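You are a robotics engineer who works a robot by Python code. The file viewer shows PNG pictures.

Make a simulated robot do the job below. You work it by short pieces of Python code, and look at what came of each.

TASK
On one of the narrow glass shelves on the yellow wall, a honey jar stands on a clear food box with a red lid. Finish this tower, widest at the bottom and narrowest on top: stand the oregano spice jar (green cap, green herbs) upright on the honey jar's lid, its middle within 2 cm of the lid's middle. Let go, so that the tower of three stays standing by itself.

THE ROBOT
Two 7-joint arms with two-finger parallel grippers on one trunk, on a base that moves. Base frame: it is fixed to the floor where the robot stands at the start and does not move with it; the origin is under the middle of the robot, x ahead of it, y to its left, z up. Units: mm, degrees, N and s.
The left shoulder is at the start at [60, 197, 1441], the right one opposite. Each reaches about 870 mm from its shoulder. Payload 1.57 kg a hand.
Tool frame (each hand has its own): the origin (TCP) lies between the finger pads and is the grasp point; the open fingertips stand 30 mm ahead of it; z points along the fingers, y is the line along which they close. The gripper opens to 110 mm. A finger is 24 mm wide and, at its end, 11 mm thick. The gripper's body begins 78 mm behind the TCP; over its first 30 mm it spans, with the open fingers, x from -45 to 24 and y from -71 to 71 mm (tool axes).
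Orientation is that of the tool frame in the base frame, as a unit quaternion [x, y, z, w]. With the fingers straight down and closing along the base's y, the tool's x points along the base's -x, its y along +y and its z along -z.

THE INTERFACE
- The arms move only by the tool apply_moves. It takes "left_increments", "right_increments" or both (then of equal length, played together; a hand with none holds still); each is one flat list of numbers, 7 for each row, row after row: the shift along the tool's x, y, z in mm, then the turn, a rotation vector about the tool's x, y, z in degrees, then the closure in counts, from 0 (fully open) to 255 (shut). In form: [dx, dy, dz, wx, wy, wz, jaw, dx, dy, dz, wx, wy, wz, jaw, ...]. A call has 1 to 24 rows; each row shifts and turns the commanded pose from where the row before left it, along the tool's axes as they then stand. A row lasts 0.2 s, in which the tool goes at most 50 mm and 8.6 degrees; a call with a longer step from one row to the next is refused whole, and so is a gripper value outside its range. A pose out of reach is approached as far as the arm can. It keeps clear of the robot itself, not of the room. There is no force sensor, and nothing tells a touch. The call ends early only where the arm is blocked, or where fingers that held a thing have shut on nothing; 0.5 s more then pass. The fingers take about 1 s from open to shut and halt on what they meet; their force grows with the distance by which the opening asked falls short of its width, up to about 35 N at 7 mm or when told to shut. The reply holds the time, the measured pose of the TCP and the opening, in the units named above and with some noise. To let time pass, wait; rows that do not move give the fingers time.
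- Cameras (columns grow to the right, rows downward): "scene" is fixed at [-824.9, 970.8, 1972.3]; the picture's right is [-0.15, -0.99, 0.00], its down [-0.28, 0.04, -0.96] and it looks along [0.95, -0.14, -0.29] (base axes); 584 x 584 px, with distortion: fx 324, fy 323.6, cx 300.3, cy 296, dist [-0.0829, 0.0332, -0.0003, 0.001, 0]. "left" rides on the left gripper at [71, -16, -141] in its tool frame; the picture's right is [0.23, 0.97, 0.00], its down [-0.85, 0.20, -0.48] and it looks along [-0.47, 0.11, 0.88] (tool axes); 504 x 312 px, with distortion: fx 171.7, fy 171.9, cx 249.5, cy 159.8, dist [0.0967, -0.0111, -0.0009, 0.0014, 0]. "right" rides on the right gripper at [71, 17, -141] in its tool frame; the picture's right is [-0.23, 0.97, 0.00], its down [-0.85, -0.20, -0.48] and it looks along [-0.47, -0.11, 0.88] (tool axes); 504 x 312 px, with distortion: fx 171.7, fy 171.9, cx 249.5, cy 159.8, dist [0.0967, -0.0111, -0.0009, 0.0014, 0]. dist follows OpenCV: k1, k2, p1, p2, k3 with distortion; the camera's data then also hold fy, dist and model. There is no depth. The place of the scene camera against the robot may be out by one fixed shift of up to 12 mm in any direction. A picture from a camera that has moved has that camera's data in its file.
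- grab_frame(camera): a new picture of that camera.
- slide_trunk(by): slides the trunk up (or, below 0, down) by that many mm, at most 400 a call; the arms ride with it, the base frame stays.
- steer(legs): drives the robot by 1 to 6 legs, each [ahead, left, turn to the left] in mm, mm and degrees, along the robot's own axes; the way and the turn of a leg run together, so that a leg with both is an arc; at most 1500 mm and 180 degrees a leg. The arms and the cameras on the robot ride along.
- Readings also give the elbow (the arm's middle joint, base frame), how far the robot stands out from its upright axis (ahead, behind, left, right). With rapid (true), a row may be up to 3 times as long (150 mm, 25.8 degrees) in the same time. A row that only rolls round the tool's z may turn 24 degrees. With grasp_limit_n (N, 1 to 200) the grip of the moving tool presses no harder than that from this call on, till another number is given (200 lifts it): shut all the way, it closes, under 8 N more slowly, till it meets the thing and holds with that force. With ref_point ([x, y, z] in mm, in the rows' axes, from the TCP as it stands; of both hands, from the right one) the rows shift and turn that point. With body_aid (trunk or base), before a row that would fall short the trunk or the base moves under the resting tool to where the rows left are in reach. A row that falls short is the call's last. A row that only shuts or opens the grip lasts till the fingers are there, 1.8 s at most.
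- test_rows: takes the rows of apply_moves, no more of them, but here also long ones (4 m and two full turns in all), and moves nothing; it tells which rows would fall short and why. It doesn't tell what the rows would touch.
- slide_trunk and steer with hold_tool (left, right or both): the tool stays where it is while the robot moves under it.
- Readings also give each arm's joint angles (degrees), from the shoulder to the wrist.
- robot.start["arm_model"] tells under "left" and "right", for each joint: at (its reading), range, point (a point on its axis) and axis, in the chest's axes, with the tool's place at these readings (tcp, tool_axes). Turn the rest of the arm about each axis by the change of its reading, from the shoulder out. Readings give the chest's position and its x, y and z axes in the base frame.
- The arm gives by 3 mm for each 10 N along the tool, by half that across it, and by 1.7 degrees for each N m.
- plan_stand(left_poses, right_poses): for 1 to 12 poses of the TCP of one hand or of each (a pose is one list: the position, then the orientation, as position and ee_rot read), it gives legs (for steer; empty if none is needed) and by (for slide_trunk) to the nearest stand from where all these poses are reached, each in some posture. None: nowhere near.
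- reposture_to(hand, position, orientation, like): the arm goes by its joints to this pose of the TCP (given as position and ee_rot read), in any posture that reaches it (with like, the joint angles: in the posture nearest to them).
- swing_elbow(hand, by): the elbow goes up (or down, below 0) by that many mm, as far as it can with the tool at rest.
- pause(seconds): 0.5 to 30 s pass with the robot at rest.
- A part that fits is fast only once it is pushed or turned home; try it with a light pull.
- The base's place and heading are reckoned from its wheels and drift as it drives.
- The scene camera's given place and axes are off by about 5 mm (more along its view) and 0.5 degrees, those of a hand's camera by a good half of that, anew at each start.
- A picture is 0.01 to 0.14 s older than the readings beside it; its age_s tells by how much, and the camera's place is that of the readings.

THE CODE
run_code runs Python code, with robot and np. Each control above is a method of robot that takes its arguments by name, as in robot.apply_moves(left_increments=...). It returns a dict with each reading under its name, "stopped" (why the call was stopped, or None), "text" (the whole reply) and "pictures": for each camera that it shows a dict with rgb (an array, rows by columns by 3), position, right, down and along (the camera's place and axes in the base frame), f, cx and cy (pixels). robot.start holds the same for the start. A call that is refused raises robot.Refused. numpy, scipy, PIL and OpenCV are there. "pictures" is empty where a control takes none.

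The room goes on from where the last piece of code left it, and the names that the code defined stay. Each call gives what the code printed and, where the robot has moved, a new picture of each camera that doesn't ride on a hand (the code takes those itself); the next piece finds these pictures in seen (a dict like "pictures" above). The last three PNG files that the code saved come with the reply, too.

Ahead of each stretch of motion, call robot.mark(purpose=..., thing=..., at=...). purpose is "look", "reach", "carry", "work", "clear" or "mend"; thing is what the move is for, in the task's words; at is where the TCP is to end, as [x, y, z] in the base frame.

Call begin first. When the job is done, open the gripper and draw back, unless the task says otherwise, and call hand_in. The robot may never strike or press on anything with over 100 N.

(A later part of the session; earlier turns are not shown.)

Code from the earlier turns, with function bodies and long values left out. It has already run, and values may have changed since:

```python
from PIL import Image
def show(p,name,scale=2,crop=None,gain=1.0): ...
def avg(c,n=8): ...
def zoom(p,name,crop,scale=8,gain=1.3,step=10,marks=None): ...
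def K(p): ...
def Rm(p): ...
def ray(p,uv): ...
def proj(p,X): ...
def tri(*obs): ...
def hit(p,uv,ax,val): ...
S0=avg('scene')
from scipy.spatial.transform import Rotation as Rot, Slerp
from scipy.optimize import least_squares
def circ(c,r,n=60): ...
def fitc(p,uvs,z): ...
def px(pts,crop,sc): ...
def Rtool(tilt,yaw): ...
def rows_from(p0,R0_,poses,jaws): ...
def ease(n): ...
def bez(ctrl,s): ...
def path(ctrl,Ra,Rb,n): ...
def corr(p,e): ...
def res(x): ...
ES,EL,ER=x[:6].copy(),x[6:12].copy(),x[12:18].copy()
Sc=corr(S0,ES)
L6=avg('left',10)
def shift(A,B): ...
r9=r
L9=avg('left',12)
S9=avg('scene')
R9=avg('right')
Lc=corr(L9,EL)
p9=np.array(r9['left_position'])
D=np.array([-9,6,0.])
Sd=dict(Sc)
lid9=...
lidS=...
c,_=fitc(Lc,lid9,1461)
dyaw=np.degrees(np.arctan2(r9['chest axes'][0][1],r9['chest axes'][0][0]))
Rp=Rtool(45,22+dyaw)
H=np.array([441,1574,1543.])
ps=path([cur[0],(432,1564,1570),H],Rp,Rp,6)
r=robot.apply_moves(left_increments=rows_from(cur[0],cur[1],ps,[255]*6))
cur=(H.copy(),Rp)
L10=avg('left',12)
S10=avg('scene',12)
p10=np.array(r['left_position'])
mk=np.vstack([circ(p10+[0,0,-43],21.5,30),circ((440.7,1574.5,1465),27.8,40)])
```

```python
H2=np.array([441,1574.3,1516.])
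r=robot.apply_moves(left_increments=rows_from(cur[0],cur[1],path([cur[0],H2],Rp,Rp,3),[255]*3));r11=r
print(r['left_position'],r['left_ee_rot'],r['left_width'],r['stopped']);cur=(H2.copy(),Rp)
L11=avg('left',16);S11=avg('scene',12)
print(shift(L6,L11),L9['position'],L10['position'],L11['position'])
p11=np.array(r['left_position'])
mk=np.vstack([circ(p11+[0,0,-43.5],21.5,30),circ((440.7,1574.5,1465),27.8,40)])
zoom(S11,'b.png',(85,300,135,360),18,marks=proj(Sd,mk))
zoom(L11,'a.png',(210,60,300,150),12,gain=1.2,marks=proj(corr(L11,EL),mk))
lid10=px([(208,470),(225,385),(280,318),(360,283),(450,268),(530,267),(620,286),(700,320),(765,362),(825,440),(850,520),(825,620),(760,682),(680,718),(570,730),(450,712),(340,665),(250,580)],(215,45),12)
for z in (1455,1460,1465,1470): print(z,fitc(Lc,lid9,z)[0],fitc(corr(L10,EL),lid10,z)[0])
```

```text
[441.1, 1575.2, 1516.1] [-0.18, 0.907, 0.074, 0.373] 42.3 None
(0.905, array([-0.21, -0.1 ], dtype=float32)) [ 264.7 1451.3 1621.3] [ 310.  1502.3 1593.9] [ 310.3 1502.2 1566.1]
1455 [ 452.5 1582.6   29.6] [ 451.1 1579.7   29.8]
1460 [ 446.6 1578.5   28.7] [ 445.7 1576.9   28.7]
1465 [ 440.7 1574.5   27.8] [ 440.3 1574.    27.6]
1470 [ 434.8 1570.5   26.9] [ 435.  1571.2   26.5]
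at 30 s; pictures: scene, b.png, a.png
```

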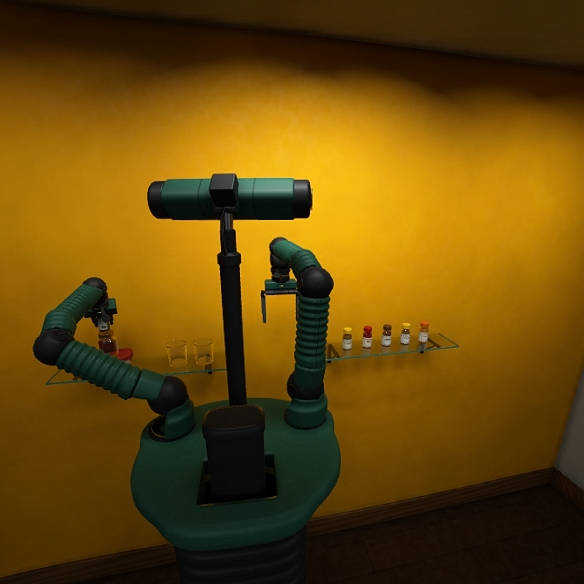

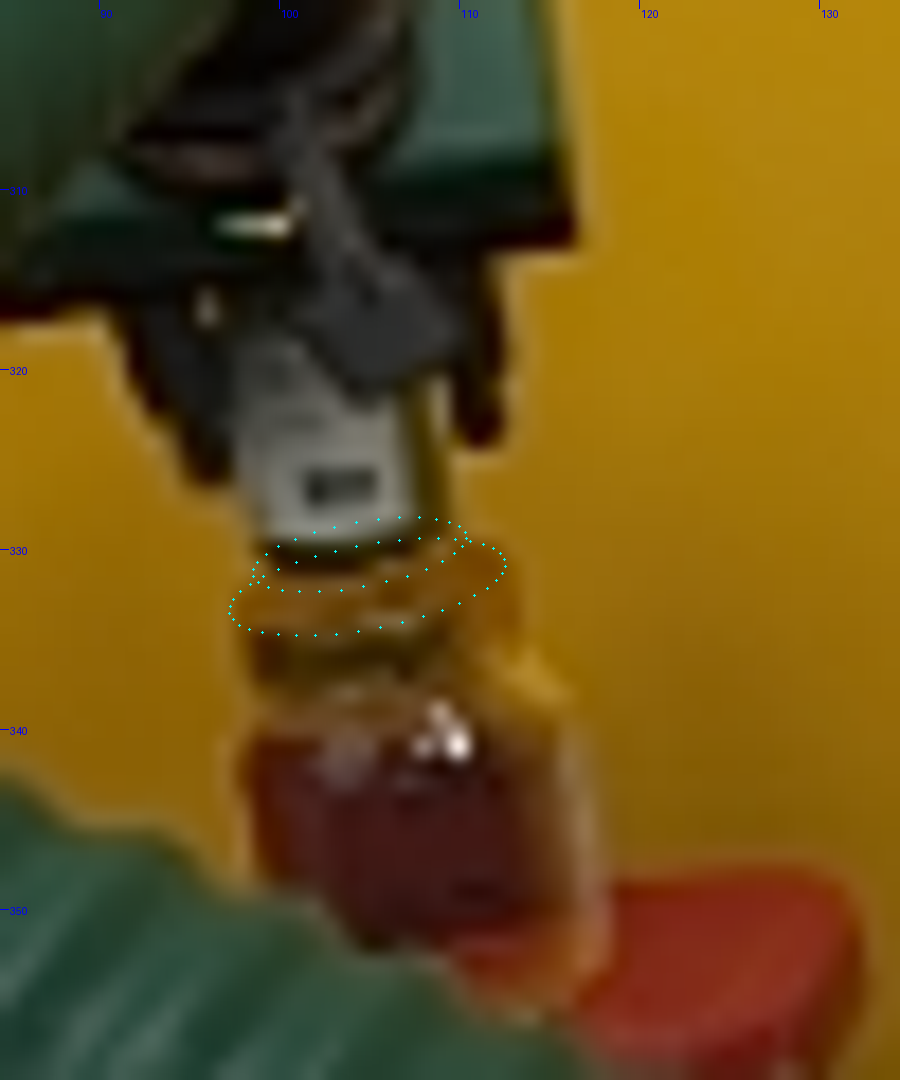

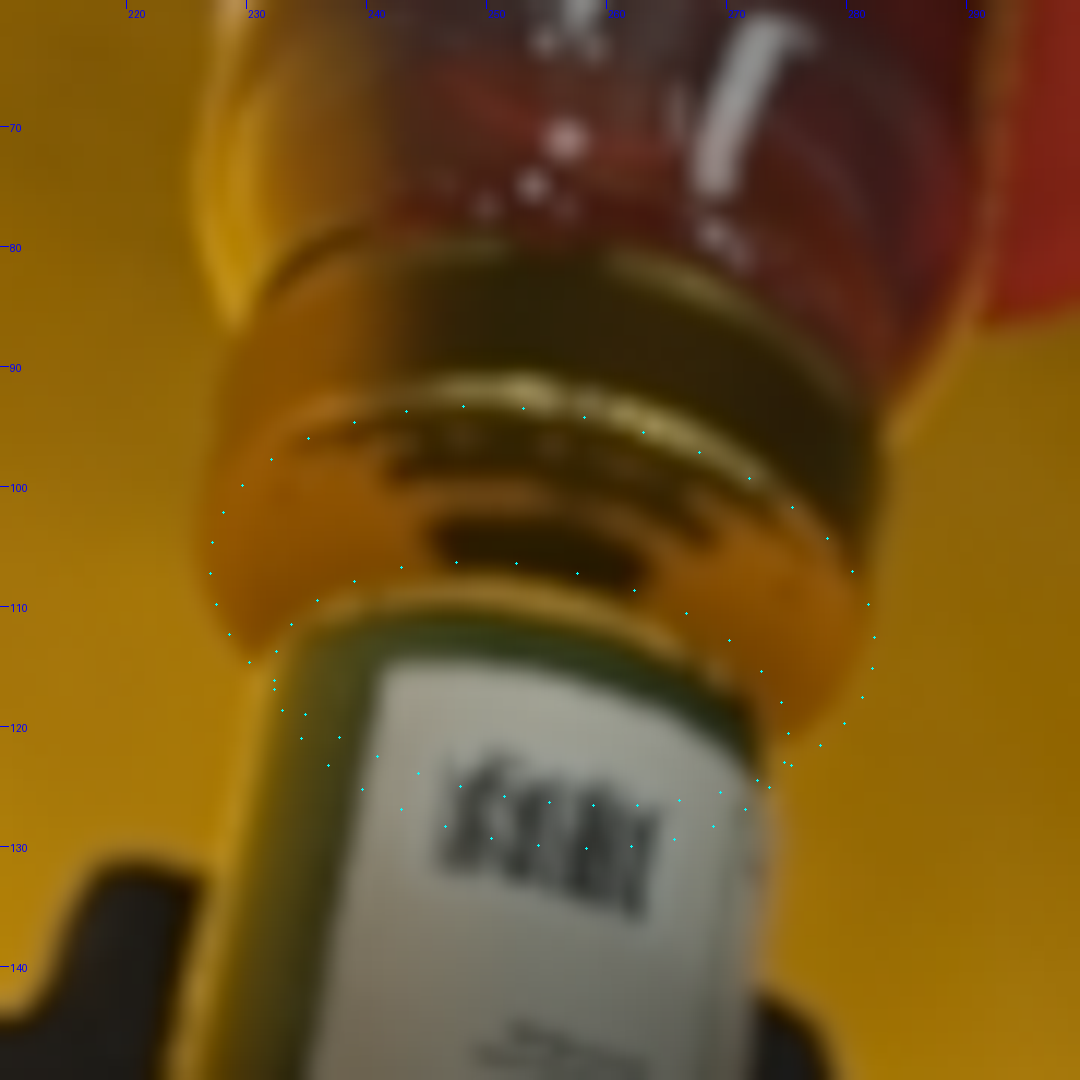

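```python
lid11=px([(240,655),(210,605),(200,550),(215,490),(262,440),(330,406),(450,390),(520,392),(630,413),(700,442),(750,472),(820,530),(862,600),(852,680),(800,735)],(210,60),12)
for z in (1455,1458,1461,1464,1467): print(z,fitc(Lc,lid9,z)[0],fitc(corr(L10,EL),lid10,z)[0],fitc(corr(L11,EL),lid11,z)[0])
def rs(q):
    o=[]
    for p,u in ((L9,lid9),(L10,lid10),(L11,lid11)):
        pc=corr(p,EL)
        for uv in u:
            oo,d=ray(pc,uv);t=(q[2]-oo[2])/d[2];X=oo+t*d
            o.append((np.linalg.norm(X[:2]-q[:2])-q[3])*170/t)
    return o
s2=least_squares(rs,[441,1574,1465,28]);print(s2.x.round(1),np.std(s2.fun))
```

```text
1455 [ 452.5 1582.6   29.6] [ 451.1 1579.7   29.8] [ 453.2 1579.7   30.3]
1458 [ 449.  1580.2   29.1] [ 447.8 1578.    29.1] [ 449.1 1577.5   29.5]
1461 [ 445.4 1577.8   28.6] [ 444.6 1576.3   28.5] [ 445.  1575.4   28.6]
1464 [ 441.9 1575.3   28. ] [ 441.4 1574.6   27.8] [ 441.  1573.2   27.8]
1467 [ 438.4 1572.9   27.5] [ 438.2 1572.9   27.2] [ 436.9 1571.1   26.9]
[ 442.5 1574.8 1463.2   28.1] 0.5598177415950452
at 30 s; pictures: none, as the robot has not moved
```

```python
T=np.array([442.3,1574.8,1505.5])
robot.mark(purpose='carry',thing='oregano spice jar',at=[float(v) for v in T])
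r=robot.apply_moves(left_increments=rows_from(cur[0],cur[1],path([cur[0],T+[0,0,4],T],Rp,Rp,4),[255]*4));r12=r
print(r['left_position'],r['left_ee_rot'],r['left_width'],r['stopped']);cur=(T.copy(),Rp)
L12=avg('left',16);S12=avg('scene',12)
print(shift(L11,L12),L12['position']-L11['position'],L11['along'],L12['along'])
p12=np.array(r['left_position'])
mk=np.vstack([circ(s2.x[:3],s2.x[3],40)])
zoom(S12,'b.png',(85,300,135,360),18)
zoom(L12,'a.png',(210,60,300,150),12,gain=1.2,marks=proj(corr(L12,EL),mk))
```

```text
[443.0, 1575.9, 1505.2] [-0.18, 0.907, 0.074, 0.374] 42.3 None
(0.994, array([0.02, 0.04], dtype=float32)) [  1.    0.9 -10.7] [ 0.8356  0.4622 -0.2968] [ 0.8356  0.4629 -0.2956]
at 31 s; pictures: scene, b.png, a.png
```

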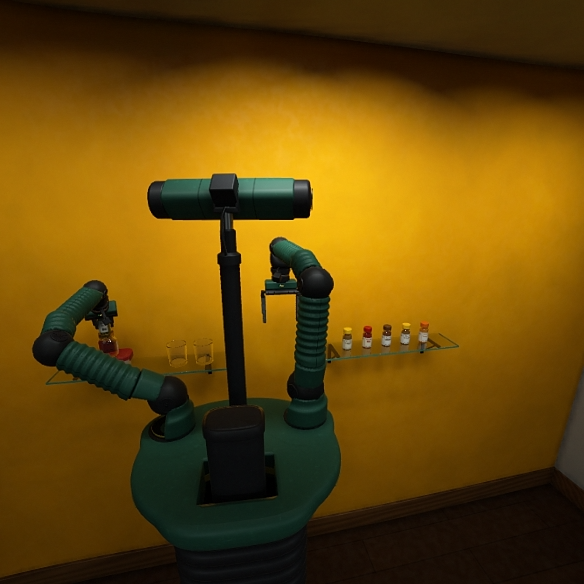

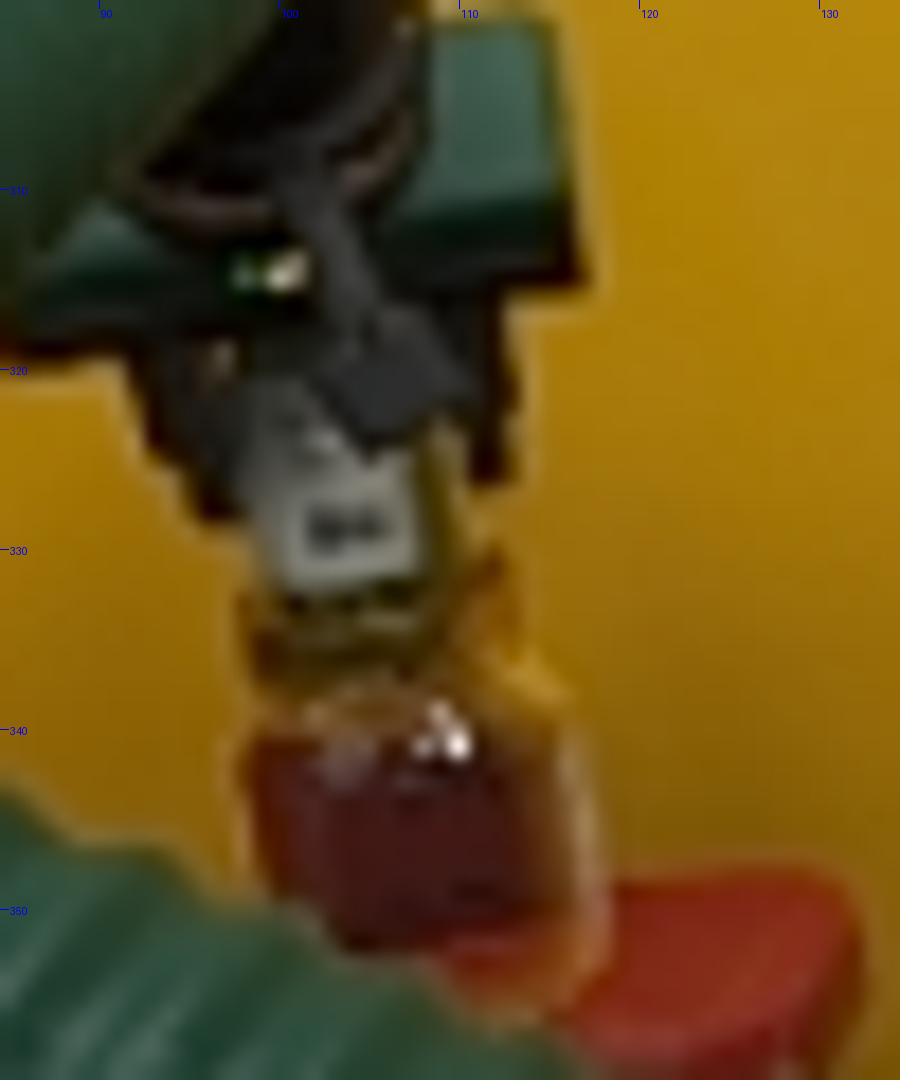

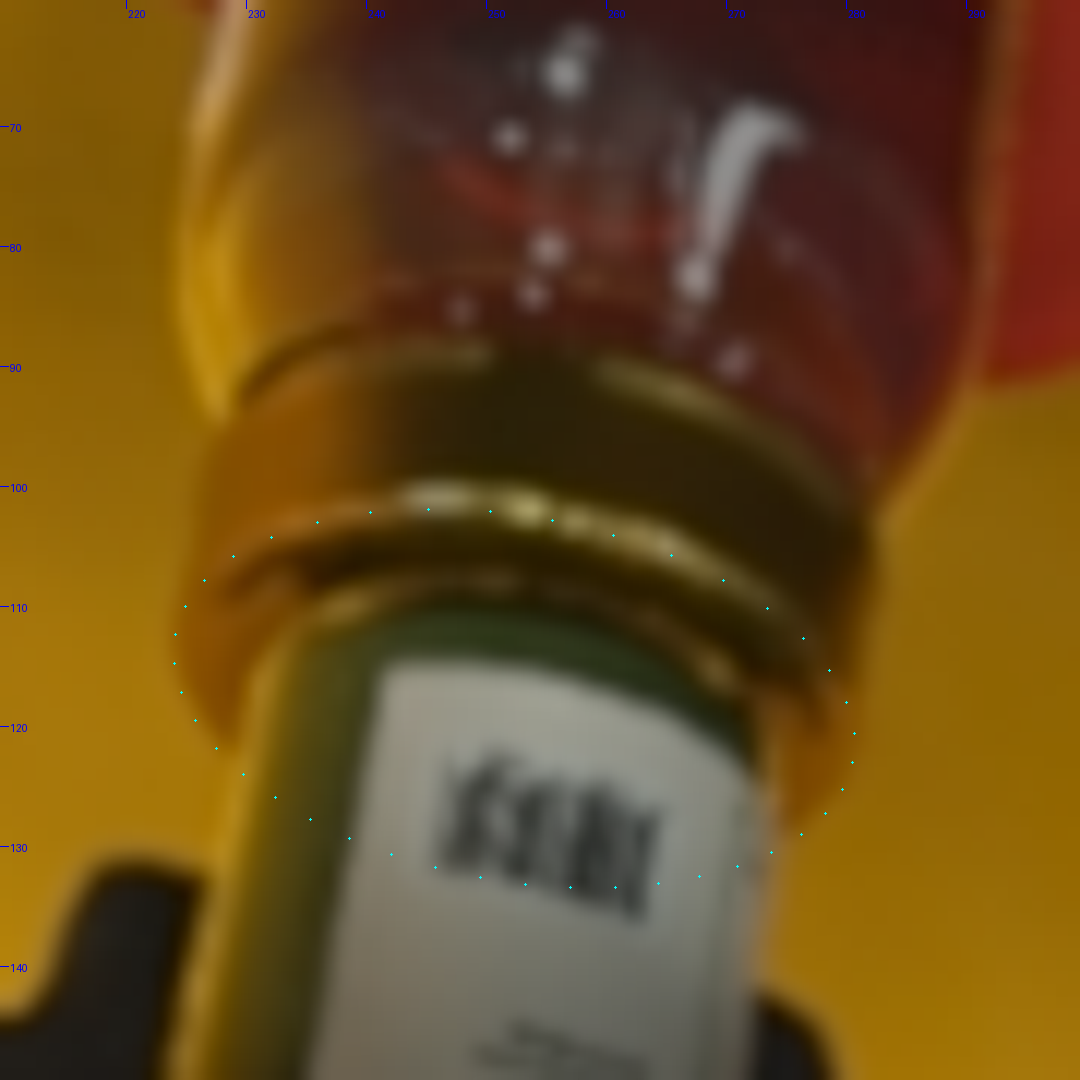

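```python
T2=T+[0,0,-1.2]
r=robot.apply_moves(left_increments=rows_from(cur[0],cur[1],[(T2,Rp)],[255]));cur=(T2.copy(),Rp)
L13=avg('left',10);print(r['left_position'],L13['position']-L12['position'],L13['along'],shift(L12,L13))
robot.mark(purpose='clear',thing='oregano spice jar',at=[float(v) for v in T2])
r=robot.apply_moves(left_increments=[0,0,0,0,0,0,55])
print(r['left_position'],r['left_width'],r['stopped'])
L14=avg('left',10);S14=avg('scene',8)
print(shift(L12,L14))
zoom(L14,'a.png',(170,50,330,210),6,gain=1.3)
zoom(S14,'b.png',(70,290,150,370),12)
```

```text
[443.1, 1575.7, 1505.2] [ 0.1 -0.3 -0.3] [ 0.8359  0.4632 -0.2943] (1.0, array([0., 0.], dtype=float32))
[442.4, 1574.6, 1502.9] 85.7 None
(0.97, array([-0.29,  2.07], dtype=float32))
at 32 s; pictures: scene, a.png, b.png
```

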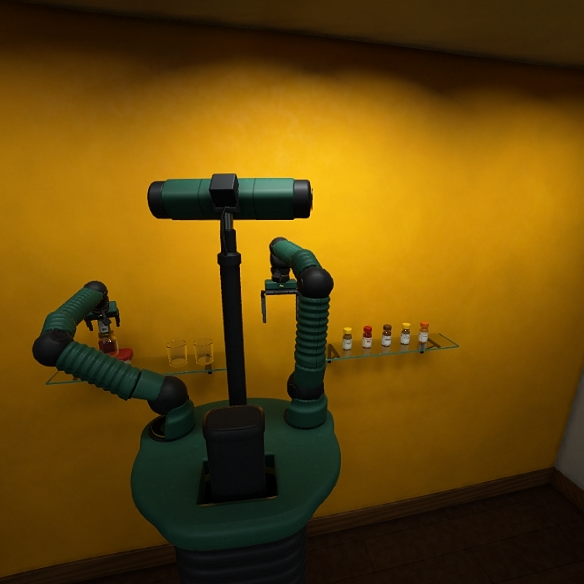

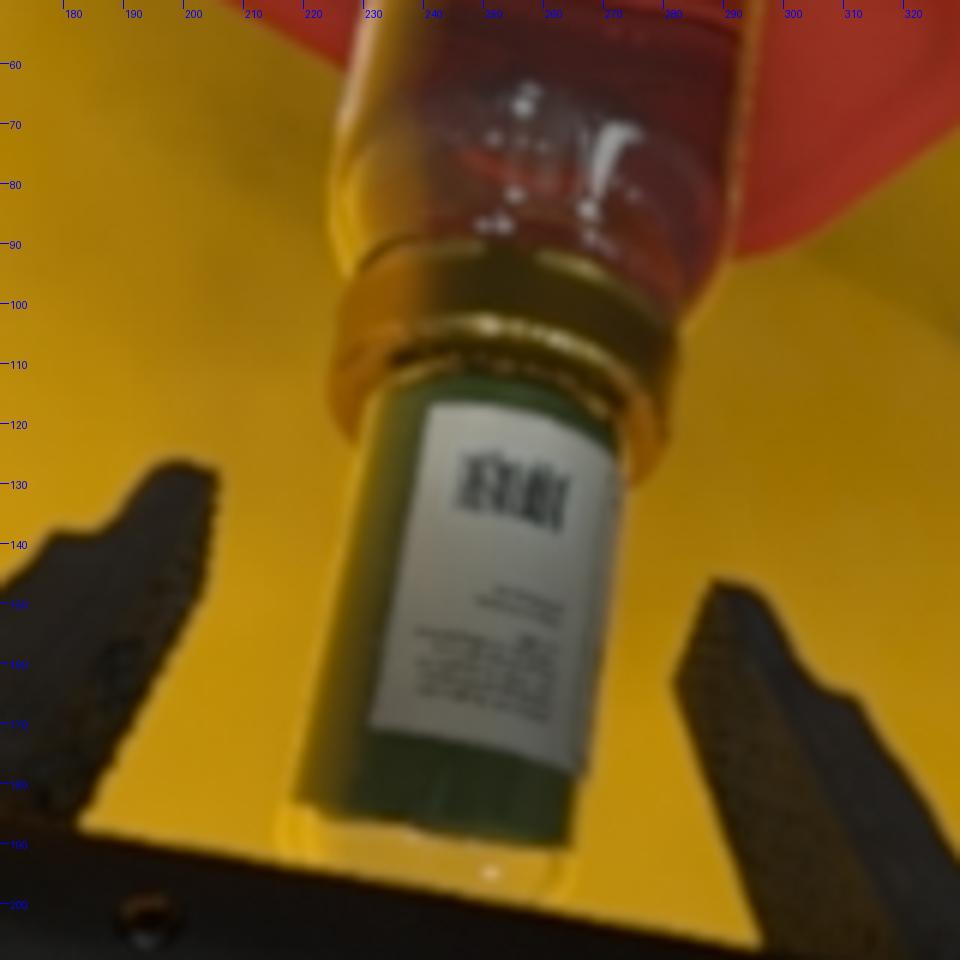

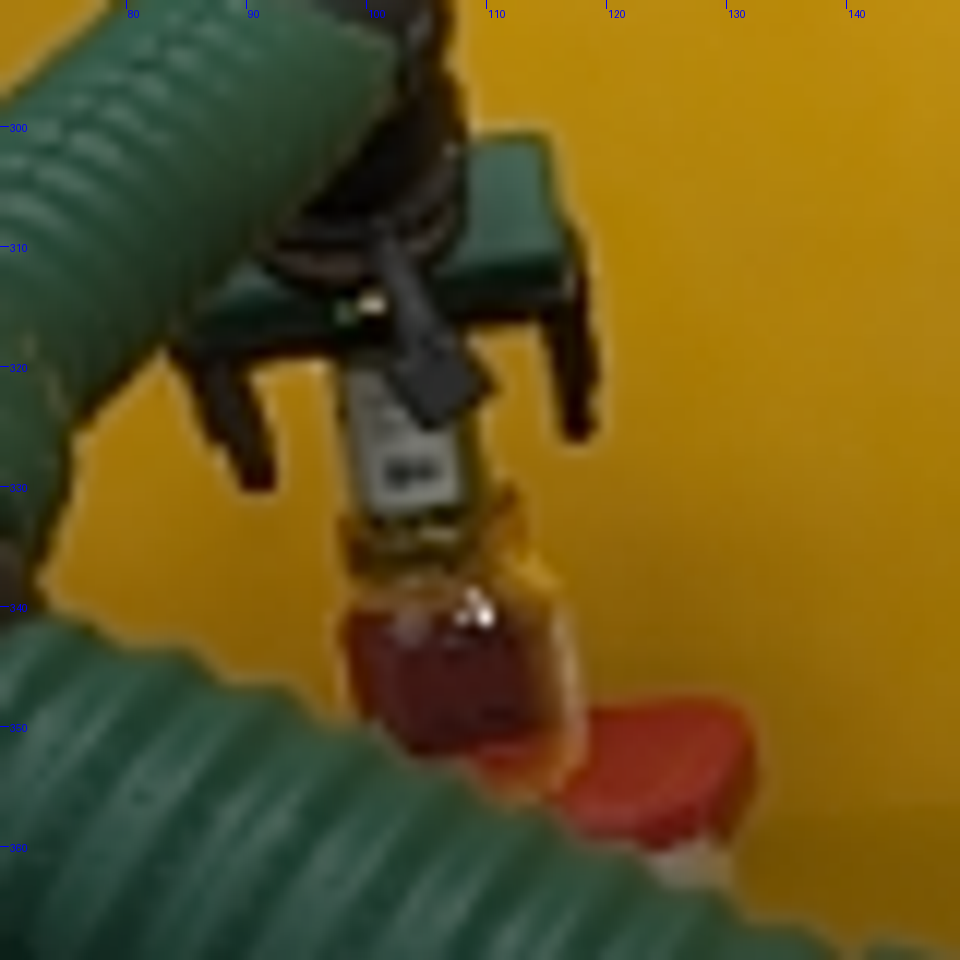

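```python
zt=Rp.apply([0,0,1]);hz=np.array([zt[0],zt[1],0]);hz/=np.linalg.norm(hz)
B=T2-135*hz+[0,0,90]
ps=path([cur[0],T2-80*zt,B],Rp,Rp,7)
rows=rows_from(cur[0],cur[1],ps,[55,45,30,15,0,0,0])
t=robot.test_rows(left_increments=rows)['text'];print(t)
if 'every row' in t:
    robot.mark(purpose='clear',thing='oregano spice jar',at=[float(v) for v in B])
    r=robot.apply_moves(left_increments=rows);print(r['text']);cur=(B,Rp)
    L15=avg('left',12);S15=avg('scene',12)
    c=s2.x
    mk=np.vstack([circ(c[:3],c[3],30),circ(c[:3]+[0,0,100],18.5,30)])
    zoom(L15,'a.png',(170,0,350,180),5.5,gain=1.3,marks=proj(corr(L15,EL),mk))
    a=np.vstack([S0['rgb'][295:395,40:470],S15['rgb'][295:395,40:470]])
    Image.fromarray(np.clip(255*(a/255)**(1/1.3),0,255).astype(np.uint8)).resize((1290,600),Image.BICUBIC).save('b.png')
```

```text
every row is in reach
time_s: 34.8
left_position: [316.9, 1524.3, 1595.9]
left_ee_rot: [-0.181, 0.906, 0.075, 0.375]
left_width: 109.8
left_joint angles: [121.2, 58.5, 130.1, 104.7, -65.1, 72.8, 25.9]
left_elbow: [-117.5, 1452.6, 1621.4]
right_position: [284.4, 876.5, 1568.2]
right_ee_rot: [-0.004, 1.0, -0.001, -0.001]
right_width: 110.2
right_joint angles: [-33.5, -9.9, -20.7, 94.8, -3.5, 94.6, 12.8]
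right_elbow: [-12.8, 806.3, 1749.3]
left joints allow a turn about the tool's z of: [200.0, -150.0]
trunk travel left (down, up): [-936.0, 54.0]
robot x, y, heading: [-68.6, 1024.0, 0.6]
stands out: [439.0, 298.0, 568.0, 288.0]
chest position: [-64.7, 1027.3, 1440.9]
chest axes: [[1.0, 0.0087, -0.0006], [-0.0087, 1.0, -0.0013], [0.0006, 0.0013, 1.0]]
at 35 s; pictures: scene, a.png, b.png
```

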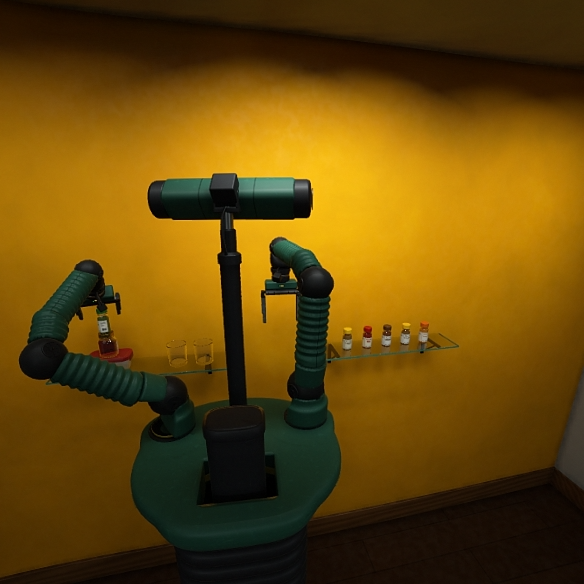

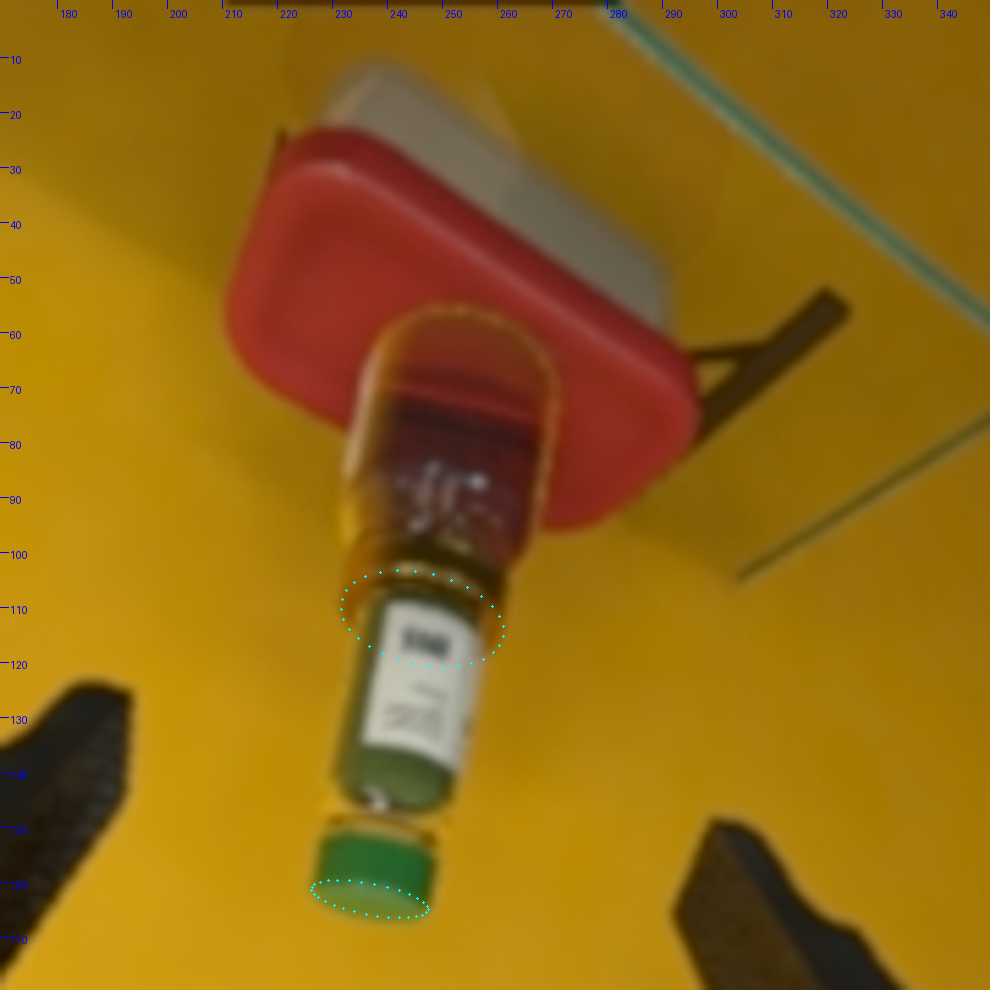

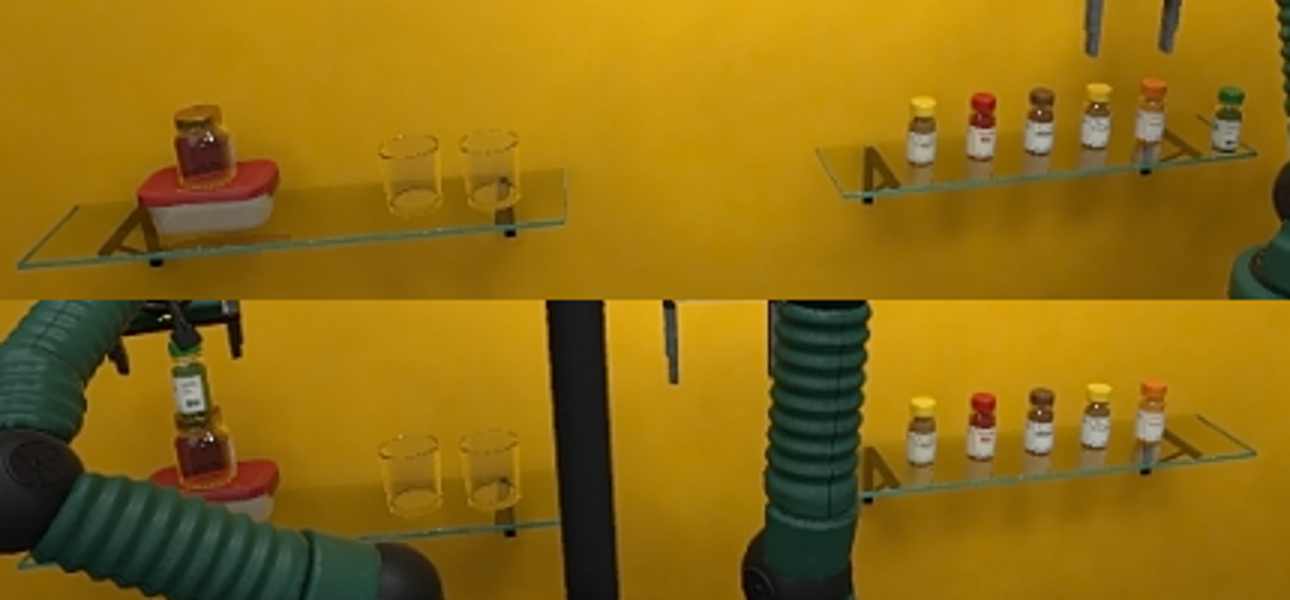

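Request:
hand_in()

```text
Handed in.
```

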